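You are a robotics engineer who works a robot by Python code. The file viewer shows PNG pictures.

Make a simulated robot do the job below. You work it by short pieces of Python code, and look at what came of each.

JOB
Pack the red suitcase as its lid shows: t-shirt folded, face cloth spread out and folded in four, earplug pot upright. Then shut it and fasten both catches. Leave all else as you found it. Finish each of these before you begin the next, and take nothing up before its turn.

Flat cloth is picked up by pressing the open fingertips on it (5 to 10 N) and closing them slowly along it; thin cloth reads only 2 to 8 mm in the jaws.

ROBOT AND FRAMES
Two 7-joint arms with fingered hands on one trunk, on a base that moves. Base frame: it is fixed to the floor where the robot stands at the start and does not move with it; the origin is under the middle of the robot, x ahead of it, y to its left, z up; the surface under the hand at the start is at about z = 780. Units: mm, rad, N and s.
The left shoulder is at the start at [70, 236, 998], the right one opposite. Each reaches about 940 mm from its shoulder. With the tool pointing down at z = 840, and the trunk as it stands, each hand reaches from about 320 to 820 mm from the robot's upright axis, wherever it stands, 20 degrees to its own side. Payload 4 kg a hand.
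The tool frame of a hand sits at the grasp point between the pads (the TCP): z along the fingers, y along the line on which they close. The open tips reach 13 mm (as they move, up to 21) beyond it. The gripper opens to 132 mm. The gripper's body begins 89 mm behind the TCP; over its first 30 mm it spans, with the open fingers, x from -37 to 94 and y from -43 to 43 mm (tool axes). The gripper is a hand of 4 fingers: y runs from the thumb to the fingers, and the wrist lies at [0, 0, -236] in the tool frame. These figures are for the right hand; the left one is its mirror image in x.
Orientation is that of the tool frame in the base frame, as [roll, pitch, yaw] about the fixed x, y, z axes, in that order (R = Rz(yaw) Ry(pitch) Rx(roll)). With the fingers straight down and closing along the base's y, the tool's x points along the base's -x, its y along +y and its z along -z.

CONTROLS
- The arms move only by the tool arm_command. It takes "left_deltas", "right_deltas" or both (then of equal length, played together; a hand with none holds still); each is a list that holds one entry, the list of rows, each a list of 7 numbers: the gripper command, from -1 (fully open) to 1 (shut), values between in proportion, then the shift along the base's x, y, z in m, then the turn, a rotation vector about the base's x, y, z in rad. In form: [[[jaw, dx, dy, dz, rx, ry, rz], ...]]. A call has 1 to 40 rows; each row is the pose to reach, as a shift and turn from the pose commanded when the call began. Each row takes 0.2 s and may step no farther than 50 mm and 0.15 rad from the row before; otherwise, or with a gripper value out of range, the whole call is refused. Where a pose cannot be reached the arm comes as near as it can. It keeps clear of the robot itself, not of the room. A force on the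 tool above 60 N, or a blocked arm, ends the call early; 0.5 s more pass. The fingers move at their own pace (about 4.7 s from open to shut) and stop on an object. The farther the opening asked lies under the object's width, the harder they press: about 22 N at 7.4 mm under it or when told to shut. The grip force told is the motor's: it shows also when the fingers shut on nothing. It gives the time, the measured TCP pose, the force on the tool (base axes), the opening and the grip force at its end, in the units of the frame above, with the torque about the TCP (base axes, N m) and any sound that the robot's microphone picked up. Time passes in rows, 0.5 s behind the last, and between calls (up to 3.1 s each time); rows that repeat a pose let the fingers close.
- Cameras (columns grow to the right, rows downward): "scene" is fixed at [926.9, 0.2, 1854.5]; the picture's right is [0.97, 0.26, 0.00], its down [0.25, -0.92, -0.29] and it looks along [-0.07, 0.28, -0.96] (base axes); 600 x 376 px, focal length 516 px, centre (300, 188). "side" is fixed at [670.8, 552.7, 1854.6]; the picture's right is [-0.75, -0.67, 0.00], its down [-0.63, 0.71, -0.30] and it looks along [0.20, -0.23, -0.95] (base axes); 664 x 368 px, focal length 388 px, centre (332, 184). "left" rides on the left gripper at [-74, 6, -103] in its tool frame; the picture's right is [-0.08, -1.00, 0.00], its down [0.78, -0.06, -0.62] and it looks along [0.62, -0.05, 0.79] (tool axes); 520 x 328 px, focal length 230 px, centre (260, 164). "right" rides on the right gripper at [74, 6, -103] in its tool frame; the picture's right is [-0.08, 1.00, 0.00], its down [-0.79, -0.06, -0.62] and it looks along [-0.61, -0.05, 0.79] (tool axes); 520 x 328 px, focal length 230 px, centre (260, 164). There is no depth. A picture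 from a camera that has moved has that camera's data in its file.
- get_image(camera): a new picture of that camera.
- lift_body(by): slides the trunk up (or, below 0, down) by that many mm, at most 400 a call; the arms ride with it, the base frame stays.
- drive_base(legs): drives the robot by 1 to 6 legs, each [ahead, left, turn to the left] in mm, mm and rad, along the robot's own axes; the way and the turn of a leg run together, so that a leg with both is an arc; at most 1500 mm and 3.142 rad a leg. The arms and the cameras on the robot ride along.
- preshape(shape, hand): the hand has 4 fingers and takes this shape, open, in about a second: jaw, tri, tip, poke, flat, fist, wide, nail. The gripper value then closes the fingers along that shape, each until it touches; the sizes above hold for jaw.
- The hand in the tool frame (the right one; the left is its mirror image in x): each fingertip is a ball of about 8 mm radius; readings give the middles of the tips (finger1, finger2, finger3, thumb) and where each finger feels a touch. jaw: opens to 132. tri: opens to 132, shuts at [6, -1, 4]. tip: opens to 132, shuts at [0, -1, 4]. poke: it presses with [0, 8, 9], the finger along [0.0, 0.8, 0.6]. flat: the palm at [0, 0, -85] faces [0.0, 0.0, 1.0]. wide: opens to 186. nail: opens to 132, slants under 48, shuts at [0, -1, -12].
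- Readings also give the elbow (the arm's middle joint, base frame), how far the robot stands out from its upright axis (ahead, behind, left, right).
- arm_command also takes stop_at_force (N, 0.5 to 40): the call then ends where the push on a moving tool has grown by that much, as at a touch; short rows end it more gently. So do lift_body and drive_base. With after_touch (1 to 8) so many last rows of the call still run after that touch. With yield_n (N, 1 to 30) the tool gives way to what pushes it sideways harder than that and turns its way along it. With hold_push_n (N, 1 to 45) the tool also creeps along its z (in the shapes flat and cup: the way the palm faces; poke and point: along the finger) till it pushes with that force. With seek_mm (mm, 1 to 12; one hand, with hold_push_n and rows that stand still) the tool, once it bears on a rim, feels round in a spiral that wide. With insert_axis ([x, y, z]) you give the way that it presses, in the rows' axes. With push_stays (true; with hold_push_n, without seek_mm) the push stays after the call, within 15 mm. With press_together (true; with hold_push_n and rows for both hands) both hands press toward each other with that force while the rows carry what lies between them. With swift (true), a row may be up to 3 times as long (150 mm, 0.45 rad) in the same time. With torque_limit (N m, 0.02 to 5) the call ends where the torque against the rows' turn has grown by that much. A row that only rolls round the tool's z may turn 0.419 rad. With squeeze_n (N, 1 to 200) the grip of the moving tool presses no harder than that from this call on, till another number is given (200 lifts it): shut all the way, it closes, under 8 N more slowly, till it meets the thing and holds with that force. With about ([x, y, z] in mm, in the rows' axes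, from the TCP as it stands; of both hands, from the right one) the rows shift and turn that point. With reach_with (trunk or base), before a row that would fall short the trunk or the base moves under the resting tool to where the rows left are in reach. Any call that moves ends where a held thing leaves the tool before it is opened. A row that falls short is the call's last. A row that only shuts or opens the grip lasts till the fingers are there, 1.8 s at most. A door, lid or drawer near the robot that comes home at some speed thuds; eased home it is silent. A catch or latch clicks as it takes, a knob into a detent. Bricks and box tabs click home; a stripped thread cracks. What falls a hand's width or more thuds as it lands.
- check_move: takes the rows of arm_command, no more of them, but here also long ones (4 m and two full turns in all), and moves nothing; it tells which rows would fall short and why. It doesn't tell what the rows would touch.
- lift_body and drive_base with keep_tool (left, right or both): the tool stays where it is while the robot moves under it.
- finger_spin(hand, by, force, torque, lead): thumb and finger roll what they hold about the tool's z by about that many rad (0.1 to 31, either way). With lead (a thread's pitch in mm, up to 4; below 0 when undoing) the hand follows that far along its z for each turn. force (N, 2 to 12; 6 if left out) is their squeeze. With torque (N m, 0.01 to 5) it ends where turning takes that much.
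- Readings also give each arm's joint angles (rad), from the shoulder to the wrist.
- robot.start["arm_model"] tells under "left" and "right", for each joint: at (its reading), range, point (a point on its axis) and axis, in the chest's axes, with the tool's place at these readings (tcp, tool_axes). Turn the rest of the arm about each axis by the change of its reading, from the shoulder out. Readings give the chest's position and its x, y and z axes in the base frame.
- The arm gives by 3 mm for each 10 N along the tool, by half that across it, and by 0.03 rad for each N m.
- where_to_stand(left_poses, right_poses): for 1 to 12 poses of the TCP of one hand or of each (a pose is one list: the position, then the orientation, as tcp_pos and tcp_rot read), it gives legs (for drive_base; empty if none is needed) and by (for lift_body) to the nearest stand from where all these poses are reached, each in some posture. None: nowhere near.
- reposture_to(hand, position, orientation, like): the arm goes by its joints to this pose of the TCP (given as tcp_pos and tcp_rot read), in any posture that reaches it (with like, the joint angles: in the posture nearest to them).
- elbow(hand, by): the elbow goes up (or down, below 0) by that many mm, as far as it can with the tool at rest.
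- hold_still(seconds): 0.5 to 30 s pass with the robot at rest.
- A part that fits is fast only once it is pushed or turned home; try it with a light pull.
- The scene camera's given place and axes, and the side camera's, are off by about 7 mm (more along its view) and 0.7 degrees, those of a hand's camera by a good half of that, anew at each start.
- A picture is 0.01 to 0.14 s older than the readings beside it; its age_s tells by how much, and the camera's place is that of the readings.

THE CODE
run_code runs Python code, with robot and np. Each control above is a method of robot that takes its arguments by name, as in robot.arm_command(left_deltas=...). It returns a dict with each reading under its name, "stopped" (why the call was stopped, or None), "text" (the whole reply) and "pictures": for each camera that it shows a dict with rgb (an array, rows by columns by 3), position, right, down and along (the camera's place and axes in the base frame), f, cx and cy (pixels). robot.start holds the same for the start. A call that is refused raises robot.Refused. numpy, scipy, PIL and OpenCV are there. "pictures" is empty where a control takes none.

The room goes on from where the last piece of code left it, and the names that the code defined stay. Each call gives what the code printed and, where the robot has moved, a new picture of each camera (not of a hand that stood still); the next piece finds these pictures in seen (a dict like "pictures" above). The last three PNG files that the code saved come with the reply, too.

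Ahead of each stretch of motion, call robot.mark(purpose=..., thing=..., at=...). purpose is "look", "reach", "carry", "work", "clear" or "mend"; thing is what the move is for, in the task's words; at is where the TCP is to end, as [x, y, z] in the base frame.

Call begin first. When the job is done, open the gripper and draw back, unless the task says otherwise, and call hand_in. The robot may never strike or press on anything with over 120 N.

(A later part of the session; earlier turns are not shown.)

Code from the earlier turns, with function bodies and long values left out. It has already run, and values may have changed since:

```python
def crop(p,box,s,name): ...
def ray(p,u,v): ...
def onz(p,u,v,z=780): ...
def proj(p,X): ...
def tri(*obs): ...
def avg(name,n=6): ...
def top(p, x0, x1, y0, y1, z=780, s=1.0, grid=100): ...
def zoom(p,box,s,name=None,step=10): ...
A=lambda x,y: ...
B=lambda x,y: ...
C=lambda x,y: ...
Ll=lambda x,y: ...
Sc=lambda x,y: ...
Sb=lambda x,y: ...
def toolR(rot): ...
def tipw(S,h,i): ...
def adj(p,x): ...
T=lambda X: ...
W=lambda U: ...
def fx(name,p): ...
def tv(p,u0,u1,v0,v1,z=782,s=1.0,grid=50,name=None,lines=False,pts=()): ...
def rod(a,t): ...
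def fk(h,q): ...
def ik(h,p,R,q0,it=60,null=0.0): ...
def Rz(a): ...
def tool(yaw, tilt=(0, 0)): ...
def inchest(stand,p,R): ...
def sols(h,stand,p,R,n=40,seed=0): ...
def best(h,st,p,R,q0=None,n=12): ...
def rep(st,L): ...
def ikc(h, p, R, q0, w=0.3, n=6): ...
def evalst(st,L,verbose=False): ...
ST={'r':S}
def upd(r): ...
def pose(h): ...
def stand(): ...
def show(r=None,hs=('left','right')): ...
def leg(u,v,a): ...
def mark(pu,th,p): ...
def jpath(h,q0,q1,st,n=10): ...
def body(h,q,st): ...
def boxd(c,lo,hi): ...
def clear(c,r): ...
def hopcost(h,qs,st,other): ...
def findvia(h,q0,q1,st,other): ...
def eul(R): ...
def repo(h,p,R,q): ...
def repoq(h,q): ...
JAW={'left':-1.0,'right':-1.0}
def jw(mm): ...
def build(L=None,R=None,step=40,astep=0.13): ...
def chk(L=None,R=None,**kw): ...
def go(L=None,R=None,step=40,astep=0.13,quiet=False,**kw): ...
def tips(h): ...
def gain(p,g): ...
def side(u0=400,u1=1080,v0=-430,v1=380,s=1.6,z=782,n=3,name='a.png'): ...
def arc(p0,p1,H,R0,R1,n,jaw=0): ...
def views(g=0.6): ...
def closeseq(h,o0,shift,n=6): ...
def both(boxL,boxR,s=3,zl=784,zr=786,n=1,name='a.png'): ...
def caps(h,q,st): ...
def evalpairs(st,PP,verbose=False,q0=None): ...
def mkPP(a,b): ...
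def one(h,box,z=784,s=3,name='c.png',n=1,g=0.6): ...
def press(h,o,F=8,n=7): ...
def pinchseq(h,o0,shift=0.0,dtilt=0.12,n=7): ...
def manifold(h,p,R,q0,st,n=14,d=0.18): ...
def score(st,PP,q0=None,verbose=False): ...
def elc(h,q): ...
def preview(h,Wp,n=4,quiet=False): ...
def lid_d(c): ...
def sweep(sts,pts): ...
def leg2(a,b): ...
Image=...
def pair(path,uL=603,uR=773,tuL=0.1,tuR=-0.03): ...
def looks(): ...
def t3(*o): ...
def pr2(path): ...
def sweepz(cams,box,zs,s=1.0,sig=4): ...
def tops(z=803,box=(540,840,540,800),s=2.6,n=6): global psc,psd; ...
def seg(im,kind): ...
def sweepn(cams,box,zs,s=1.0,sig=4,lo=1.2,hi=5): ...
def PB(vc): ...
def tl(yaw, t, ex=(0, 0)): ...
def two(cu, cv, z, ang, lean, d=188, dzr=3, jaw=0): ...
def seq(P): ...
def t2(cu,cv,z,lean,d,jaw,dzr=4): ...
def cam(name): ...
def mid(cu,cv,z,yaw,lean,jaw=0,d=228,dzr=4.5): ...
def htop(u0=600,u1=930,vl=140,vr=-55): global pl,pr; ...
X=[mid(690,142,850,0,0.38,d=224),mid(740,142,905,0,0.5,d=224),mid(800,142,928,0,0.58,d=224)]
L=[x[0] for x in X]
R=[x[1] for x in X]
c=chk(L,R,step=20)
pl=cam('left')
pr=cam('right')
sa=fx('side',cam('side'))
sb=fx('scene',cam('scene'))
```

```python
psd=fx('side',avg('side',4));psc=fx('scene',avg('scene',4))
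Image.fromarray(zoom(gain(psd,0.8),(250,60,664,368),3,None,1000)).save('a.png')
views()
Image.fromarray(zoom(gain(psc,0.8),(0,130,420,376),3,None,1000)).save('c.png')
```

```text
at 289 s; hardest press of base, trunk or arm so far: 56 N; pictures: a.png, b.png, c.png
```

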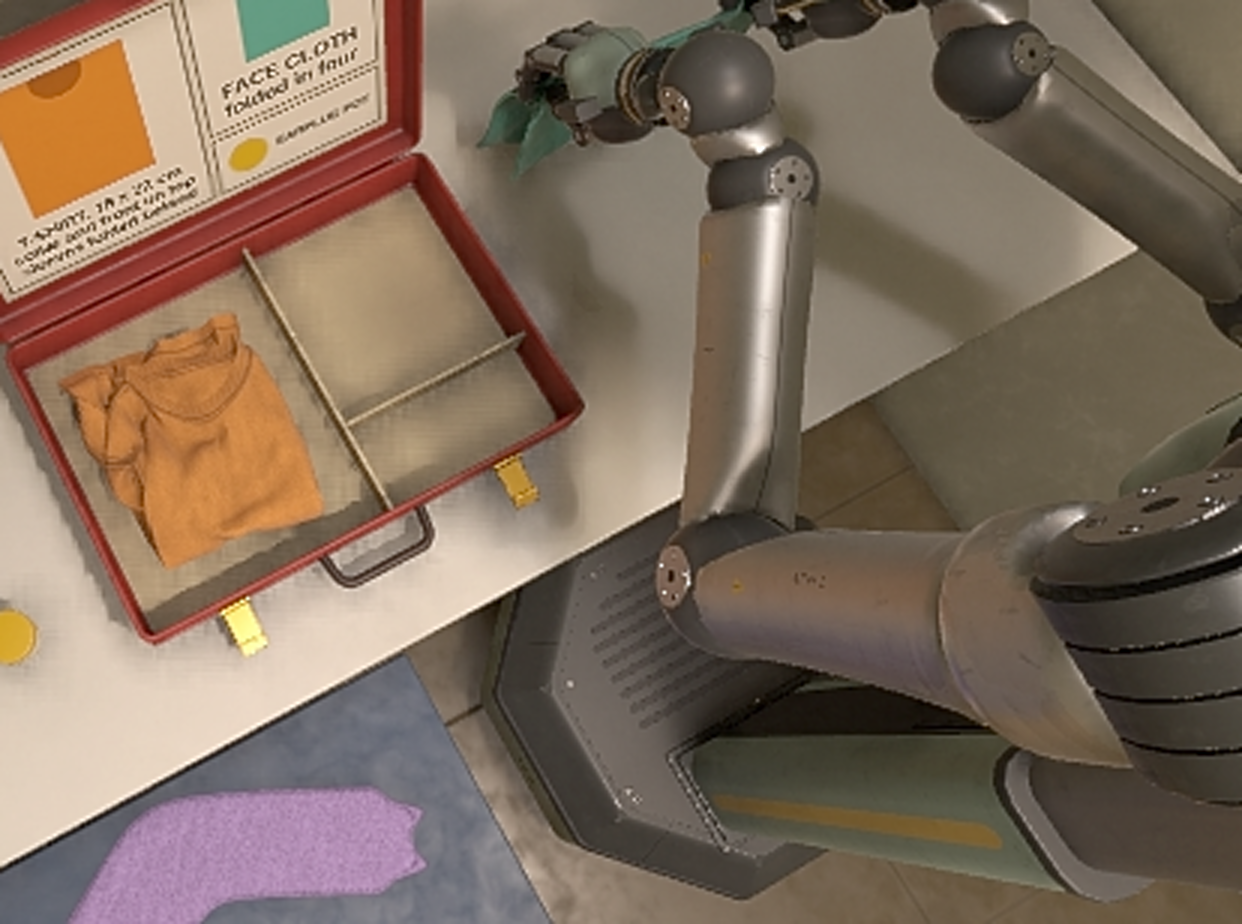

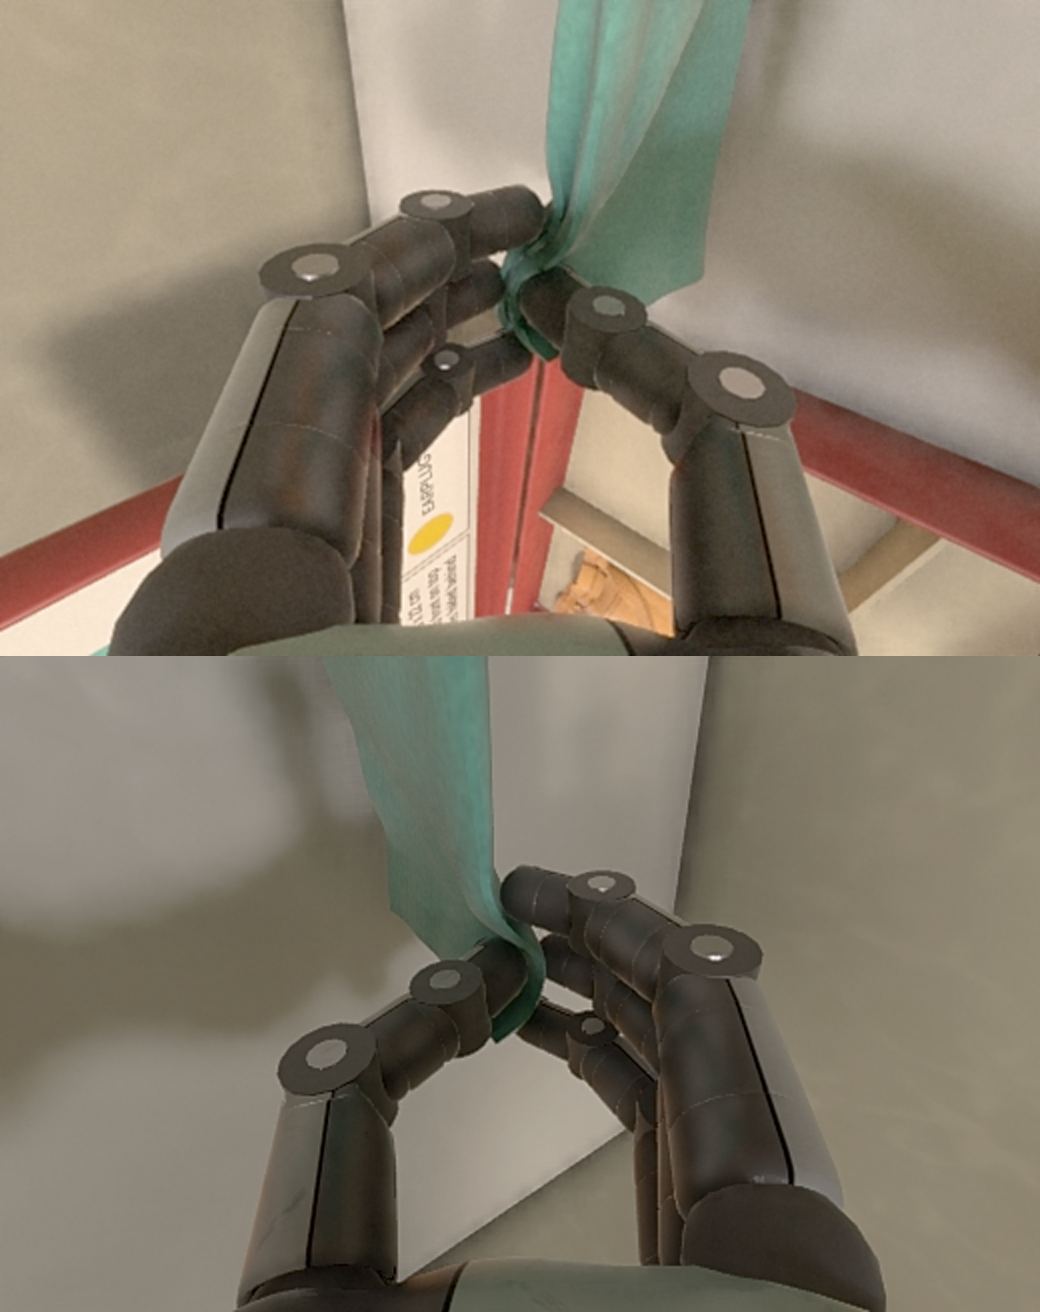

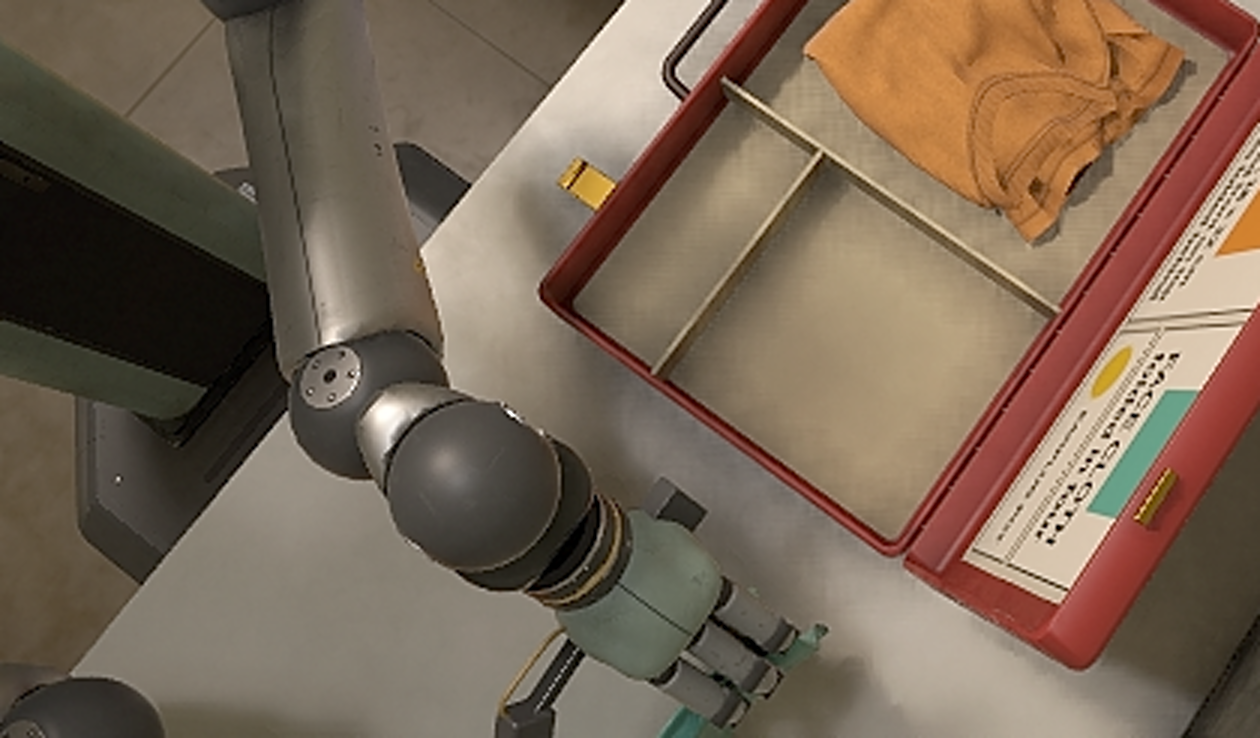

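```python
P=[(720,922,0.30),(630,916,0.03),(606,908,-0.05),(632,886,-0.1),(690,870,-0.15),(730,850,-0.2),(760,822,-0.25),(778,801,-0.28)]
X=[mid(u,142,z,0,l,d=224) for u,z,l in P];Lw=[x[0] for x in X];Rw=[x[1] for x in X]
print(preview('left',Lw));print(preview('right',Rw))
c=chk(Lw,Rw,step=25)
print(stand())
```

```text
left [720. 254. 922.] True [ 0.17  0.19 -0.66  1.88  0.67 -1.69  0.01] el [ 367.  431. 1055.] chest [ 152.  281. -334.]
left [630. 254. 916.] True [ 0.13  0.24 -0.7   1.97  0.67 -1.98  0.07] el [ 352.  446. 1054.] chest [ 137.  296. -335.]
left [606. 254. 908.] True [ 0.03  0.15 -0.55  1.99  0.41 -2.01  0.18] el [ 319.  419. 1045.] chest [ 104.  269. -344.]
left [632. 254. 886.] True [ 0.08  0.08 -0.5   1.83  0.4  -1.98  0.1 ] el [ 339.  397. 1046.] chest [ 124.  247. -343.]
left [690. 254. 870.] True [ 0.23 -0.02 -0.4   1.56  0.38 -1.94  0.02] el [ 391.  367. 1059.] chest [ 176.  217. -330.]
left [730. 254. 850.] True [ 0.36 -0.08 -0.33  1.3   0.36 -1.87 -0.02] el [ 433.  345. 1078.] chest [ 218.  195. -311.]
left [760. 254. 822.] True [ 0.5  -0.14 -0.24  0.99  0.33 -1.76 -0.05] el [ 473.  327. 1104.] chest [ 258.  177. -285.]
left [778. 254. 801.] True [ 0.63 -0.18 -0.16  0.72  0.29 -1.64 -0.04] el [ 507.  317. 1132.] chest [ 292.  167. -257.]
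225
right [720.  30. 926.] True [ 0.21  0.23 -0.71  1.89  0.88 -1.73 -0.14] el [ 379. -147. 1059.] chest [ 164. -297. -330.]
right [630.  30. 920.] True [ 0.15  0.28 -0.72  1.99  0.75 -2.01  0.01] el [ 357. -164. 1057.] chest [ 143. -314. -332.]
right [606.  30. 912.] True [-0.06  0.   -0.33  2.02  0.   -2.01  0.33] el [ 291.  -78. 1041.] chest [  76. -228. -348.]
right [632.  30. 890.] True [ 0.02 -0.03 -0.29  1.86  0.   -1.99  0.28] el [ 319.  -67. 1043.] chest [ 104. -217. -346.]
right [690.  30. 874.] True [ 0.19 -0.08 -0.23  1.6   0.   -1.95  0.24] el [ 379.  -52. 1056.] chest [ 164. -202. -333.]
right [730.  30. 854.] True [ 0.33 -0.11 -0.18  1.34  0.   -1.89  0.21] el [ 425.  -44. 1074.] chest [ 210. -194. -315.]
right [760.  30. 826.] True [ 0.47 -0.13 -0.14  1.05  0.   -1.79  0.19] el [ 467.  -38. 1098.] chest [ 253. -188. -291.]
right [778.  30. 806.] True [ 0.59 -0.14 -0.12  0.8   0.   -1.68  0.18] el [ 501.  -35. 1123.] chest [ 286. -185. -266.]
207
rows 21
every row is in reach
left fingertips at the last pose, as now bent (base frame): [[814.0, -60.0, 796.0], [828.0, -41.0, 791.0], [829.0, -16.0, 798.0], [811.0, -34.0, 802.0]]
right fingertips at the last pose, as now bent (base frame): [[750.0, -226.0, 800.0], [749.0, -250.0, 796.0], [732.0, -268.0, 802.0], [732.0, -243.0, 805.0]]
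(np.float64(214.83206063892936), np.float64(149.99495232050774), 0.0, 1389.1)
at 289 s; hardest press of base, trunk or arm so far: 56 N; pictures: scene, side
```

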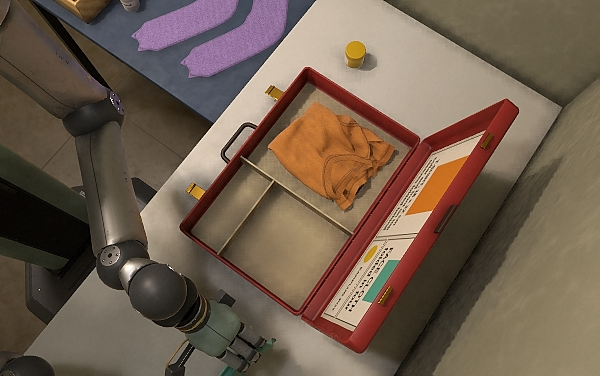

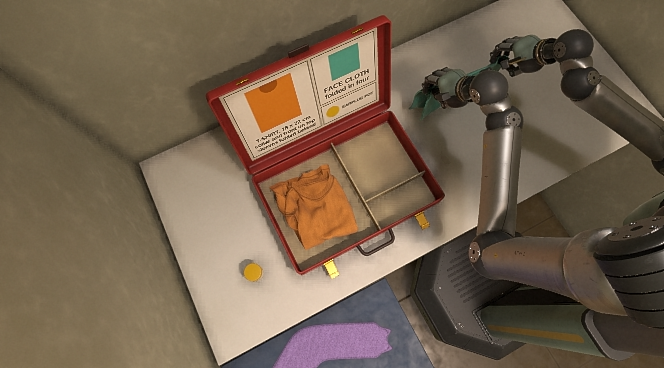

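```python
P=[(720,922,0.33),(635,916,0.12),(608,908,0.06),(632,886,0.0),(690,870,-0.08),(730,850,-0.15),(760,824,-0.2),(778,805,-0.22)]
X=[mid(u,142,z,0,l,d=224) for u,z,l in P];Lw=[x[0] for x in X];Rw=[x[1] for x in X]
c=chk(Lw,Rw,step=22)
if 'every row' in c['text']:
    mark('work','face cloth',Lw[-1][0])
    go(Lw,Rw,step=22)
    side(560,880,-80,380,s=2.6);htop(600,860,140,-55);views()
```

```text
rows 22
every row is in reach
left fingertips at the last pose, as now bent (base frame): [[814.0, -60.0, 800.0], [829.0, -41.0, 796.0], [829.0, -16.0, 802.0], [811.0, -34.0, 805.0]]
right fingertips at the last pose, as now bent (base frame): [[750.0, -226.0, 804.0], [749.0, -250.0, 801.0], [732.0, -268.0, 806.0], [732.0, -243.0, 809.0]]
 | left joints allow a turn about the tool's z of: [4.363, -1.047]
 | right joints allow a turn about the tool's z of: [1.571, -4.538]
 | hardest press of base, trunk or arm so far: 56 N
 | stops so far: 1
t 293.9 stand [ 214.83  149.99    0.   1388.7 ]
left [778.2 253.4 804.9] z [-0.22  0.   -0.98] y [ 0.98 -0.   -0.22] F [ 0.7  0.4 -0.4] open 2.8 grip 11.8 el [ 489.  320. 1114.] q [ 0.55 -0.18 -0.24  0.87  0.49 -1.66 -0.2 ]
right [777.9  30.1 809.2] z [-0.22 -0.   -0.98] y [ 0.98 -0.   -0.22] F [0.9 2.8 2.4] open 1.6 grip 11.9 el [ 489.  -23. 1112.] q [ 0.55 -0.15 -0.26  0.9   0.66 -1.69 -0.36]
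at 294 s; hardest press of base, trunk or arm so far: 56 N; pictures: scene, right, left, side, a.png, c.png, b.png
```

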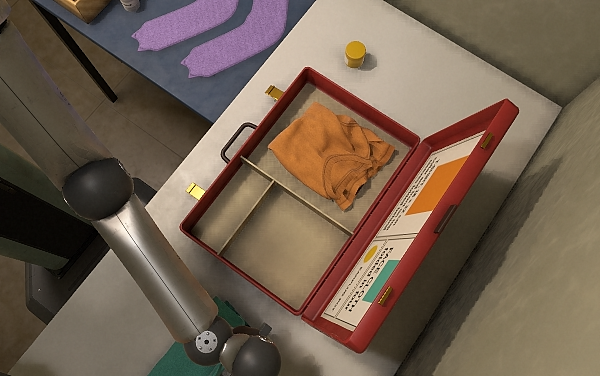

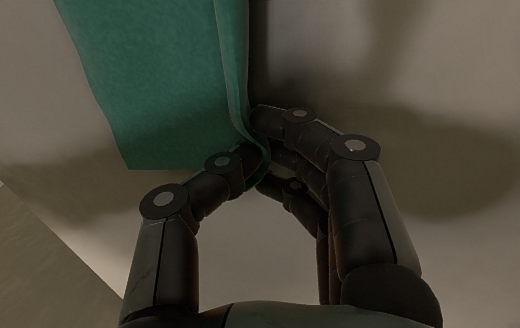

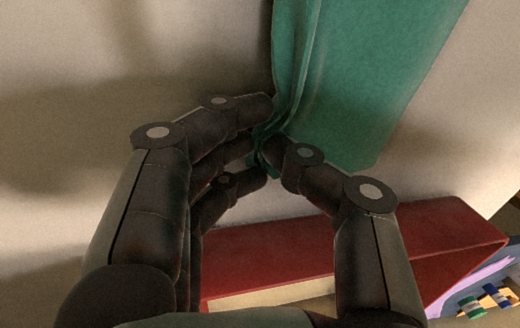

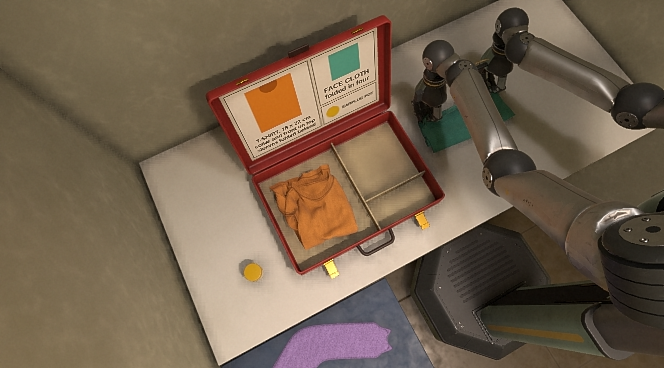

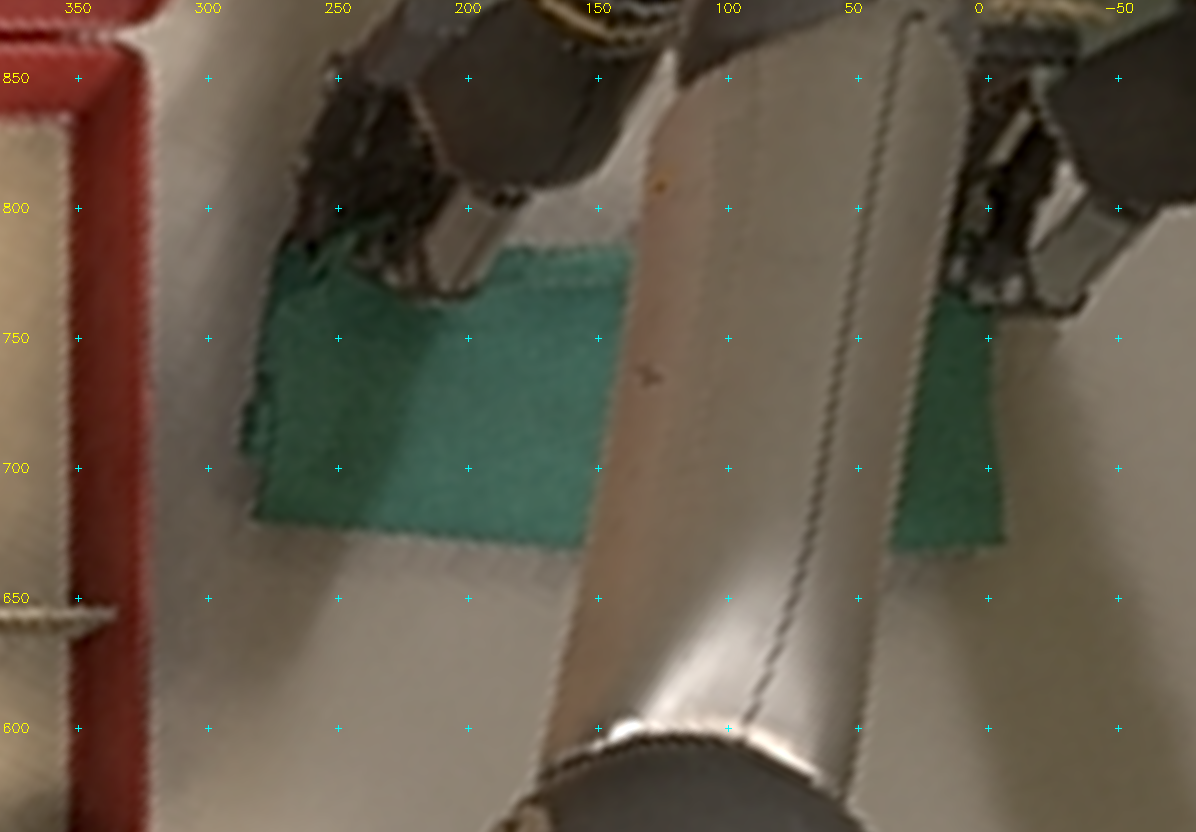

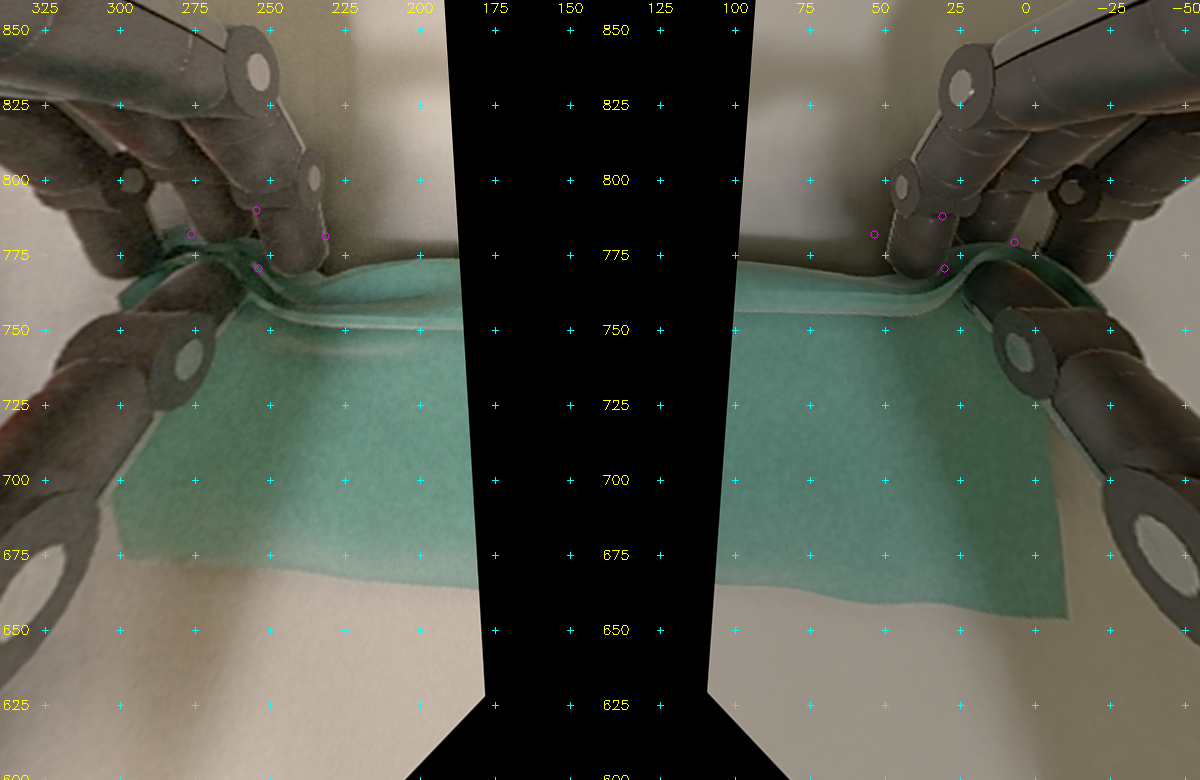

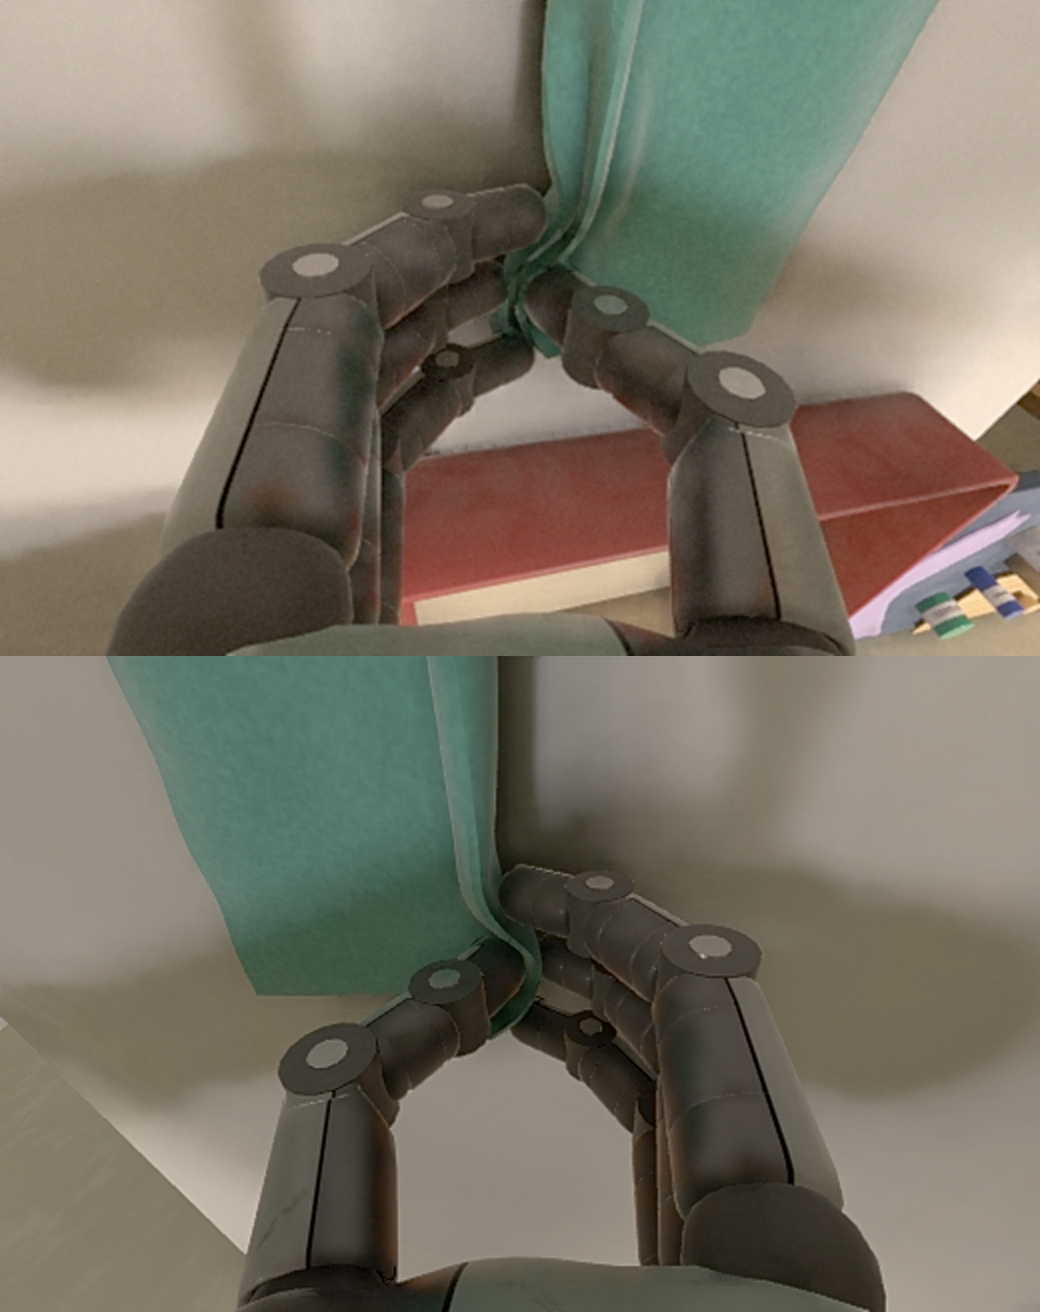

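```python
psd=fx('side',avg('side',10));psc=fx('scene',avg('scene',10));pl=avg('left',8);pr=avg('right',8)
a=zoom(gain(psd,0.7),(405,100,465,160),12,None,10);b=zoom(gain(psc,0.7),(195,285,255,345),12,None,10)
Image.fromarray(np.hstack([a,b])).save('a.png')
a=zoom(gain(pl,0.6),(280,0,500,200),4,None,20);b=zoom(gain(pr,0.5),(40,0,260,200),4,None,20)
Image.fromarray(np.hstack([a,b])).save('b.png')
```

```text
at 294 s; hardest press of base, trunk or arm so far: 56 N; pictures: a.png, b.png
```

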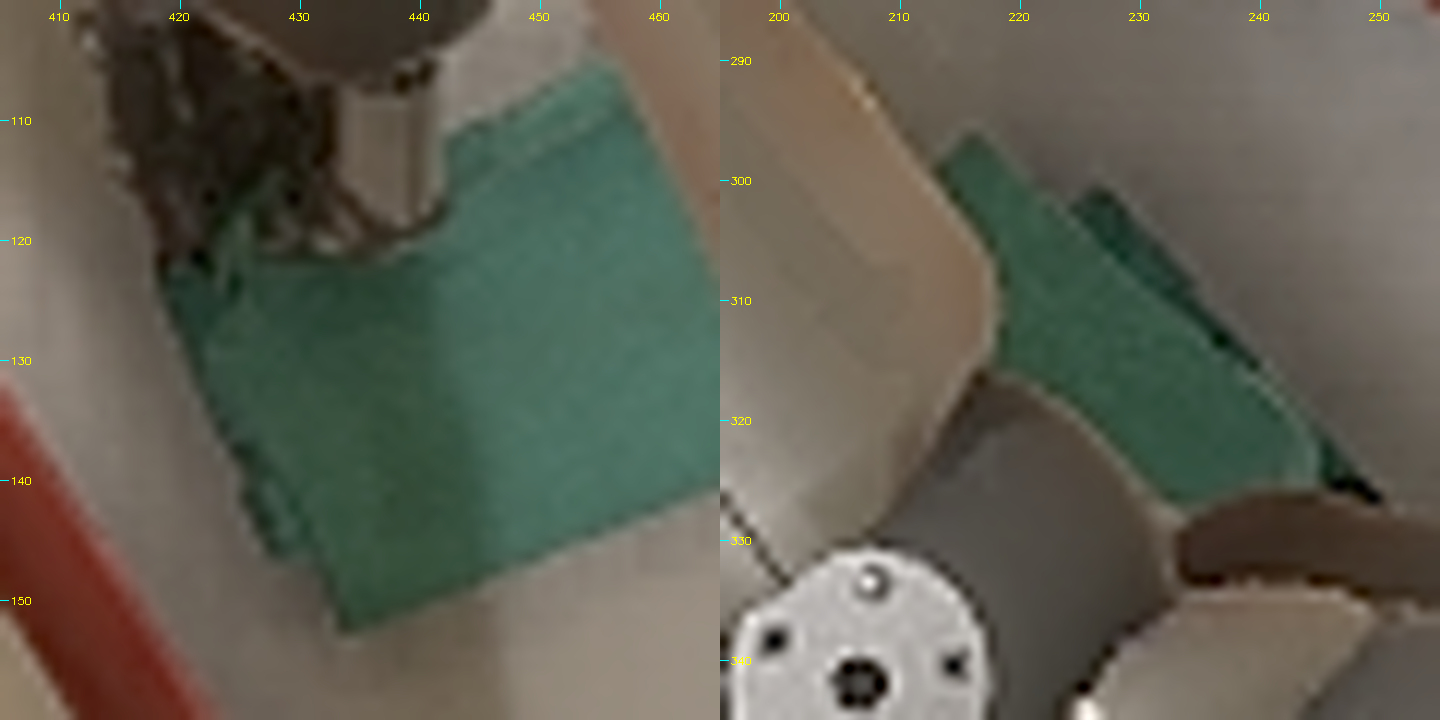

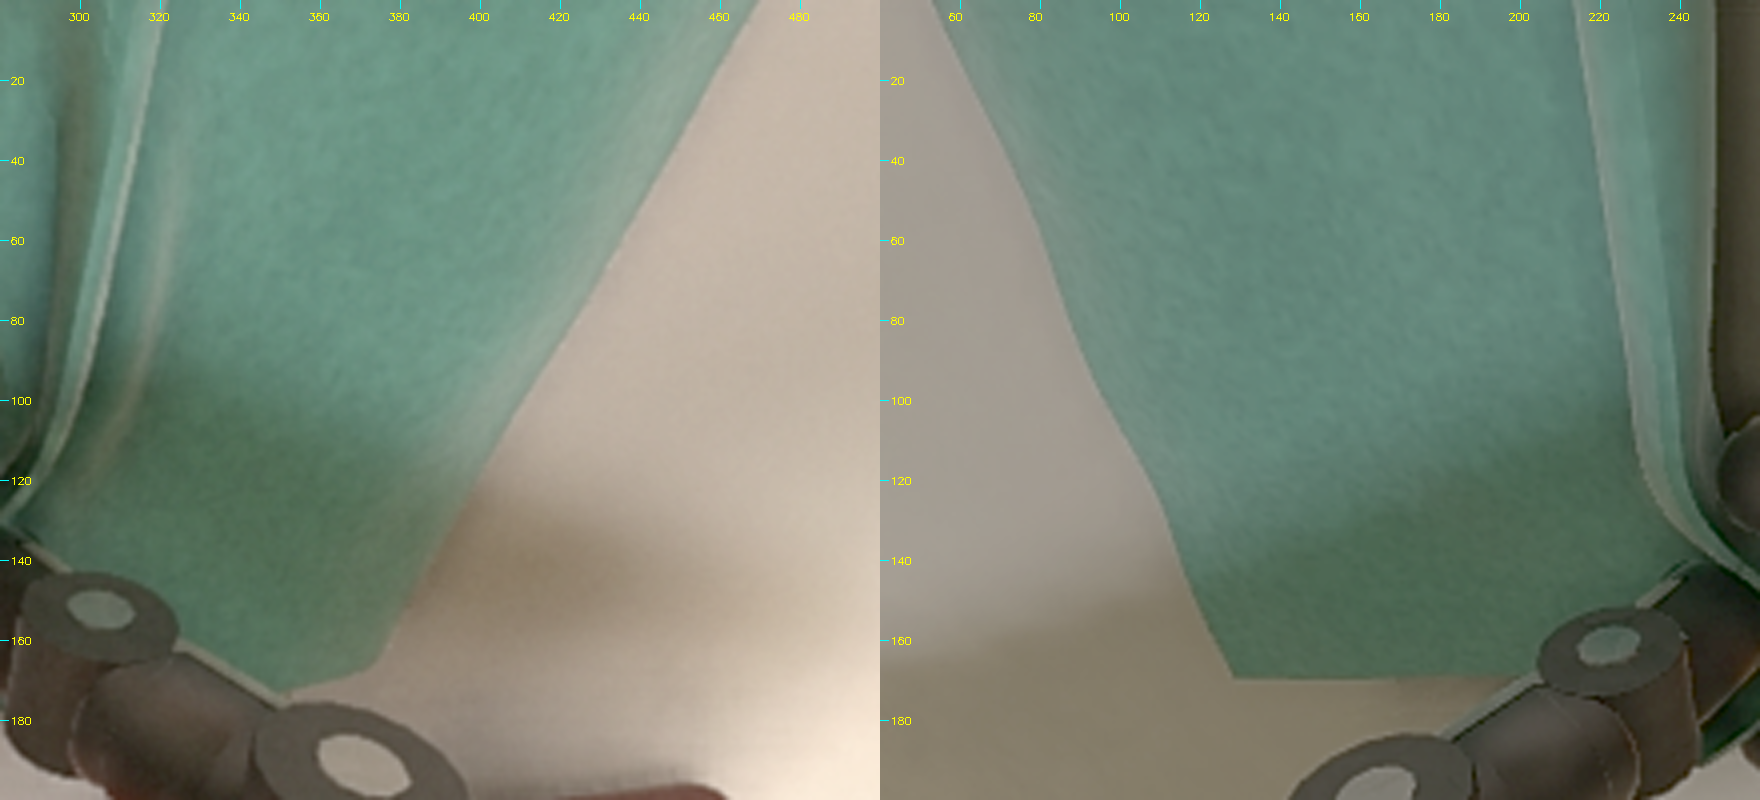

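```python
print('top corner',t3((psd,433.6,152.9),(psc,216.3,296)))
print('top corner +left',t3((psd,433.6,152.9),(psc,216.3,296),(pl,373,166.5)))
print('low corner',t3((psd,428,146.6),(psc,227,300.5)))
print('low 2',t3((psd,425,141),(psc,234,307)))
print('right corner',t3((psd,515,114.5),(pr,128.5,169.3)))
for z in (781,790):
    print(z,[T(onz(psd,*q,z)).round() for q in ((433.6,152.9),(428,146.6),(425,141),(425,137))],[T(onz(psc,*q,z)).round() for q in ((216.3,296),(227,300.5),(234,307),(250,326))])
a=zoom(gain(psd,0.7),(470,60,530,130),12,None,10);Image.fromarray(a).save('a.png')
a=zoom(gain(psc,0.7),(140,320,210,376),12,None,10);Image.fromarray(a).save('b.png')
```

```text
top corner (array([679., 284., 786.]), [0.5, 0.5])
top corner +left (array([681., 287., 789.]), [1.8, 2.8, 4.3])
low corner (array([703., 290., 790.]), [0.6, 0.6])
low 2 (array([722., 288., 790.]), [0.7, 0.7])
right corner (array([669.,   2., 796.]), [1.3, 1.3])
781 [array([681., 282., 781.]), array([706., 286., 781.]), array([725., 285., 781.]), array([737., 278., 781.])] [array([678., 284., 781.]), array([701., 289., 781.]), array([721., 287., 781.]), array([770., 276., 781.])]
790 [array([679., 286., 790.]), array([703., 290., 790.]), array([723., 289., 790.]), array([734., 282., 790.])] [array([679., 284., 790.]), array([703., 290., 790.]), array([722., 288., 790.]), array([770., 277., 790.])]
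at 294 s; hardest press of base, trunk or arm so far: 56 N; pictures: a.png, b.png
```

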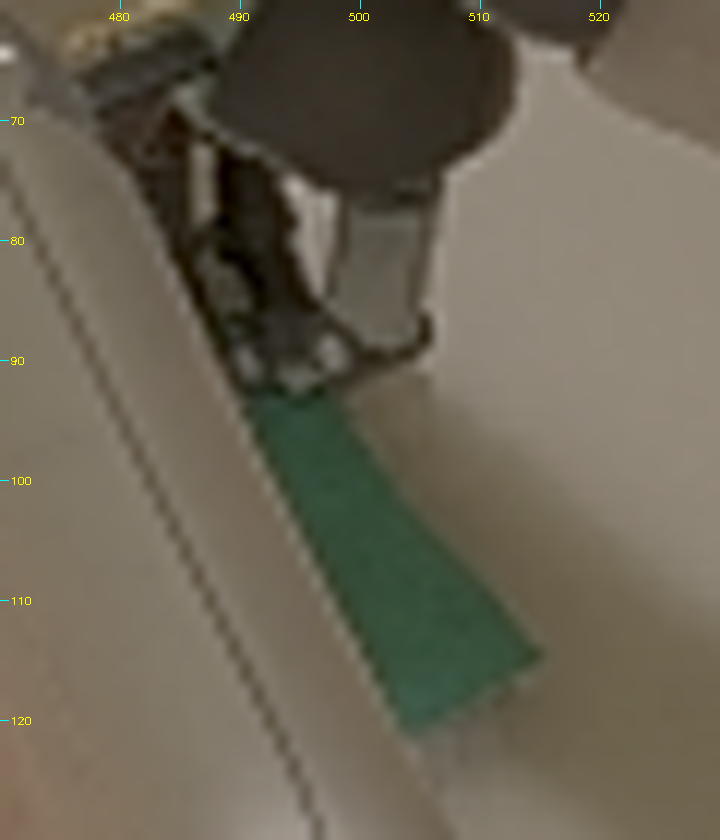

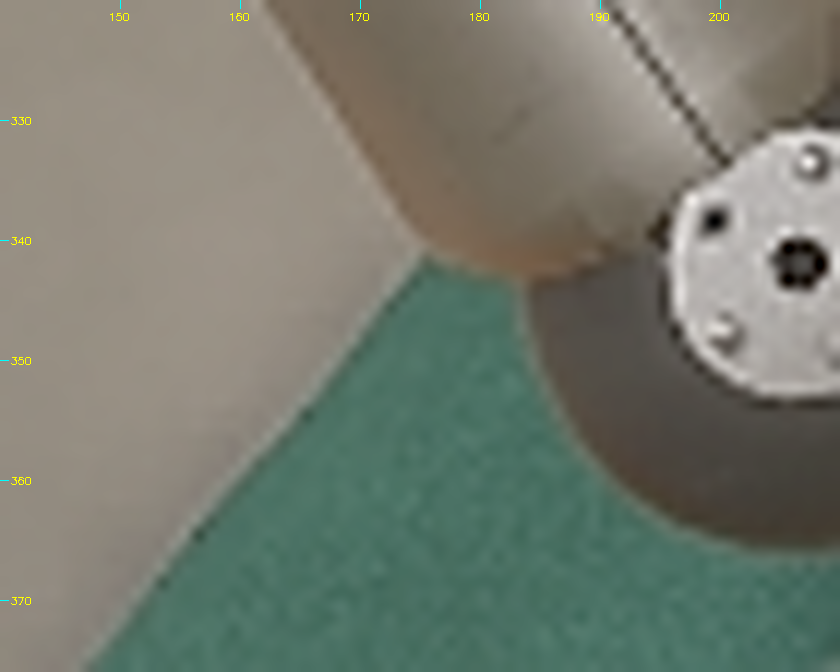

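```python
P=[(772,850,-0.1),(735,903,0.0),(670,928,0.1),(612,928,0.16)]
X=[mid(u,142,z,0,l,d=224) for u,z,l in P];Lw=[x[0] for x in X];Rw=[x[1] for x in X]
print(preview('left',Lw));print(preview('right',Rw))
c=chk(Lw,Rw,step=30)
print({k:v for k,v in ST['r'].items() if 'stands' in k or 'out' in k})
psd=fx('side',avg('side',4));tv(gain(psd,0.8),250,700,-200,400,s=2,z=781,name='a.png');
```

```text
left [772. 254. 850.] True [ 0.44 -0.1  -0.36  1.19  0.57 -1.76 -0.2 ] el [ 456.  339. 1091.] chest [ 241.  189. -298.]
left [735. 254. 903.] True [ 0.33  0.04 -0.52  1.58  0.64 -1.91 -0.12] el [ 420.  383. 1069.] chest [ 205.  233. -319.]
left [670. 254. 928.] True [ 0.2   0.21 -0.68  1.92  0.68 -1.94  0.03] el [ 373.  439. 1058.] chest [ 159.  289. -331.]
left [612. 254. 928.] True [ 0.1   0.36 -0.82  2.12  0.69 -1.89  0.19] el [ 337.  485. 1060.] chest [ 122.  335. -328.]
244
right [772.  30. 854.] True [ 0.46 -0.07 -0.4   1.19  0.74 -1.79 -0.36] el [ 461.  -49. 1092.] chest [ 246. -199. -297.]
right [735.  30. 908.] True [ 0.36  0.1  -0.59  1.58  0.82 -1.95 -0.25] el [ 430. -103. 1074.] chest [ 215. -253. -315.]
right [670.  30. 932.] True [ 0.25  0.29 -0.76  1.93  0.87 -1.98 -0.08] el [ 389. -164. 1066.] chest [ 174. -314. -323.]
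right [612.  30. 932.] True [ 0.17  0.43 -0.9   2.14  0.88 -1.92  0.1 ] el [ 356. -209. 1070.] chest [ 141. -359. -318.]
257
rows 10
every row is in reach
left fingertips at the last pose, as now bent (base frame): [[659.0, -1.0, 926.0], [675.0, 18.0, 925.0], [675.0, 42.0, 926.0], [655.0, 25.0, 925.0]]
right fingertips at the last pose, as now bent (base frame): [[595.0, -168.0, 930.0], [595.0, -192.0, 929.0], [577.0, -210.0, 930.0], [577.0, -185.0, 929.0]]
{'stands out': [670.0, 290.0, 300.0, 300.0], "left joints allow a turn about the tool's z of": [4.363, -1.047], "right joints allow a turn about the tool's z of": [1.571, -4.538]}
at 294 s; hardest press of base, trunk or arm so far: 56 N; pictures: scene, side, a.png
```

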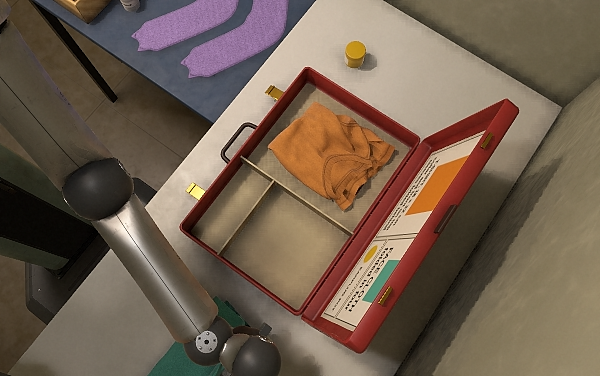

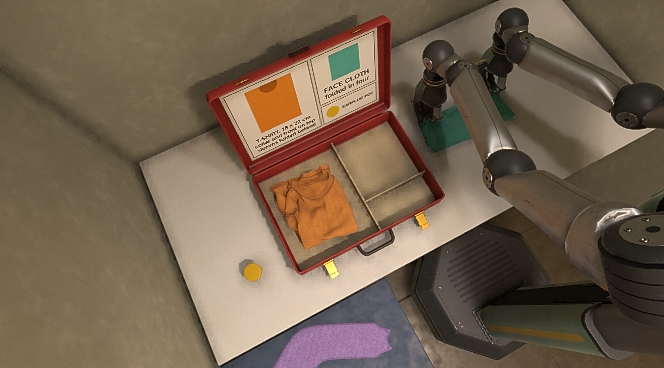

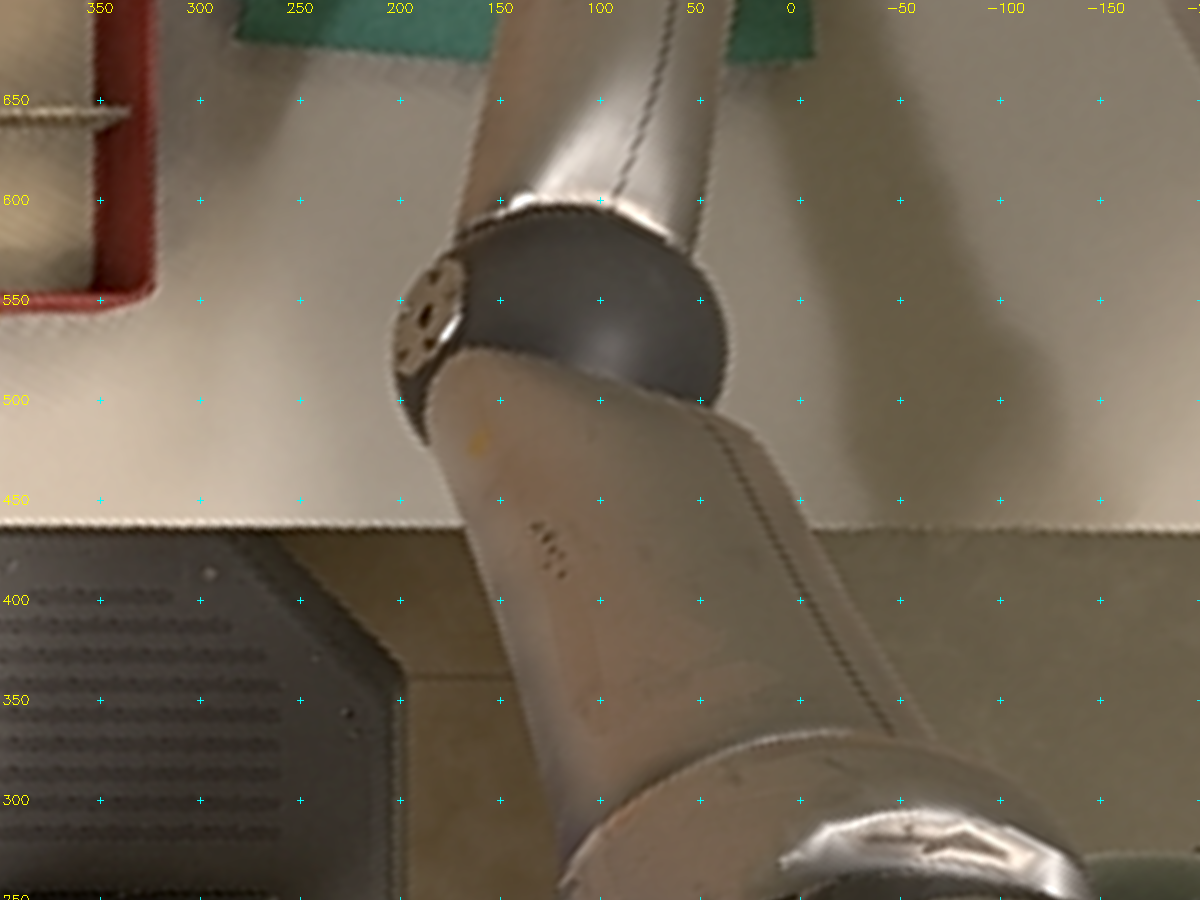

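```python
P=[(790,840,-0.12),(808,870,0.0),(835,880,0.1)]
X=[mid(u,142,z,0,l,d=224) for u,z,l in P];Lw=[x[0] for x in X];Rw=[x[1] for x in X]
print(preview('left',Lw));print(preview('right',Rw))
c=chk(Lw,Rw,step=20)
if 'every row' in c['text']:
    mark('mend','face cloth',Lw[-1][0])
    go(Lw,Rw,step=20)
    psd=fx('side',avg('side',8));psc=fx('scene',avg('scene',8))
    a=zoom(gain(psd,0.7),(395,50,525,160),7,None,10);b=zoom(gain(psc,0.7),(190,266,300,376),7,None,10)
    Image.fromarray(np.hstack([a,b])).save('a.png');views()
```

```text
left [790. 254. 840.] True [ 0.51 -0.14 -0.3   1.04  0.53 -1.7  -0.21] el [ 476.  327. 1105.] chest [ 261.  177. -283.]
left [808. 254. 870.] True [ 0.48 -0.11 -0.34  1.19  0.56 -1.7  -0.2 ] el [ 467.  336. 1098.] chest [ 252.  186. -291.]
left [835. 254. 880.] True [ 0.49 -0.12 -0.33  1.2   0.56 -1.61 -0.21] el [ 470.  333. 1100.] chest [ 255.  183. -288.]
254
right [790.  30. 844.] True [ 0.52 -0.12 -0.32  1.04  0.7  -1.72 -0.36] el [ 480.  -34. 1107.] chest [ 265. -184. -282.]
right [808.  30. 874.] True [ 0.49 -0.09 -0.37  1.19  0.74 -1.72 -0.36] el [ 472.  -44. 1100.] chest [ 257. -194. -289.]
right [835.  30. 884.] True [ 0.5  -0.11 -0.34  1.19  0.73 -1.62 -0.37] el [ 474.  -38. 1102.] chest [ 260. -188. -287.]
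261
rows 6
every row is in reach
left fingertips at the last pose, as now bent (base frame): [[868.0, -79.0, 878.0], [884.0, -61.0, 876.0], [883.0, -36.0, 878.0], [864.0, -53.0, 878.0]]
right fingertips at the last pose, as now bent (base frame): [[804.0, -246.0, 882.0], [803.0, -271.0, 880.0], [786.0, -289.0, 882.0], [785.0, -264.0, 882.0]]
 | left joints allow a turn about the tool's z of: [5.76, -1.396]
 | right joints allow a turn about the tool's z of: [1.396, -4.538]
 | hardest press of base, trunk or arm so far: 56 N
 | stops so far: 1
t 295.6 stand [ 214.83  149.99    0.   1388.7 ]
left [835.5 254.1 880.5] z [ 0.1  0.  -1. ] y [1.  0.  0.1] F [ 0.3 -1.4 -1.1] open 3.1 grip 11.4 el [ 469.  340. 1096.] q [ 0.47 -0.11 -0.36  1.23  0.56 -1.63 -0.19]
right [835.4  29.8 885.2] z [ 0.1   0.01 -1.  ] y [1.  0.  0.1] F [0.8 3.4 1.7] open 1.2 grip 11.7 el [ 472.  -41. 1097.] q [ 0.48 -0.09 -0.35  1.25  0.72 -1.65 -0.36]
at 296 s; hardest press of base, trunk or arm so far: 56 N; pictures: scene, right, left, side, a.png, b.png
```

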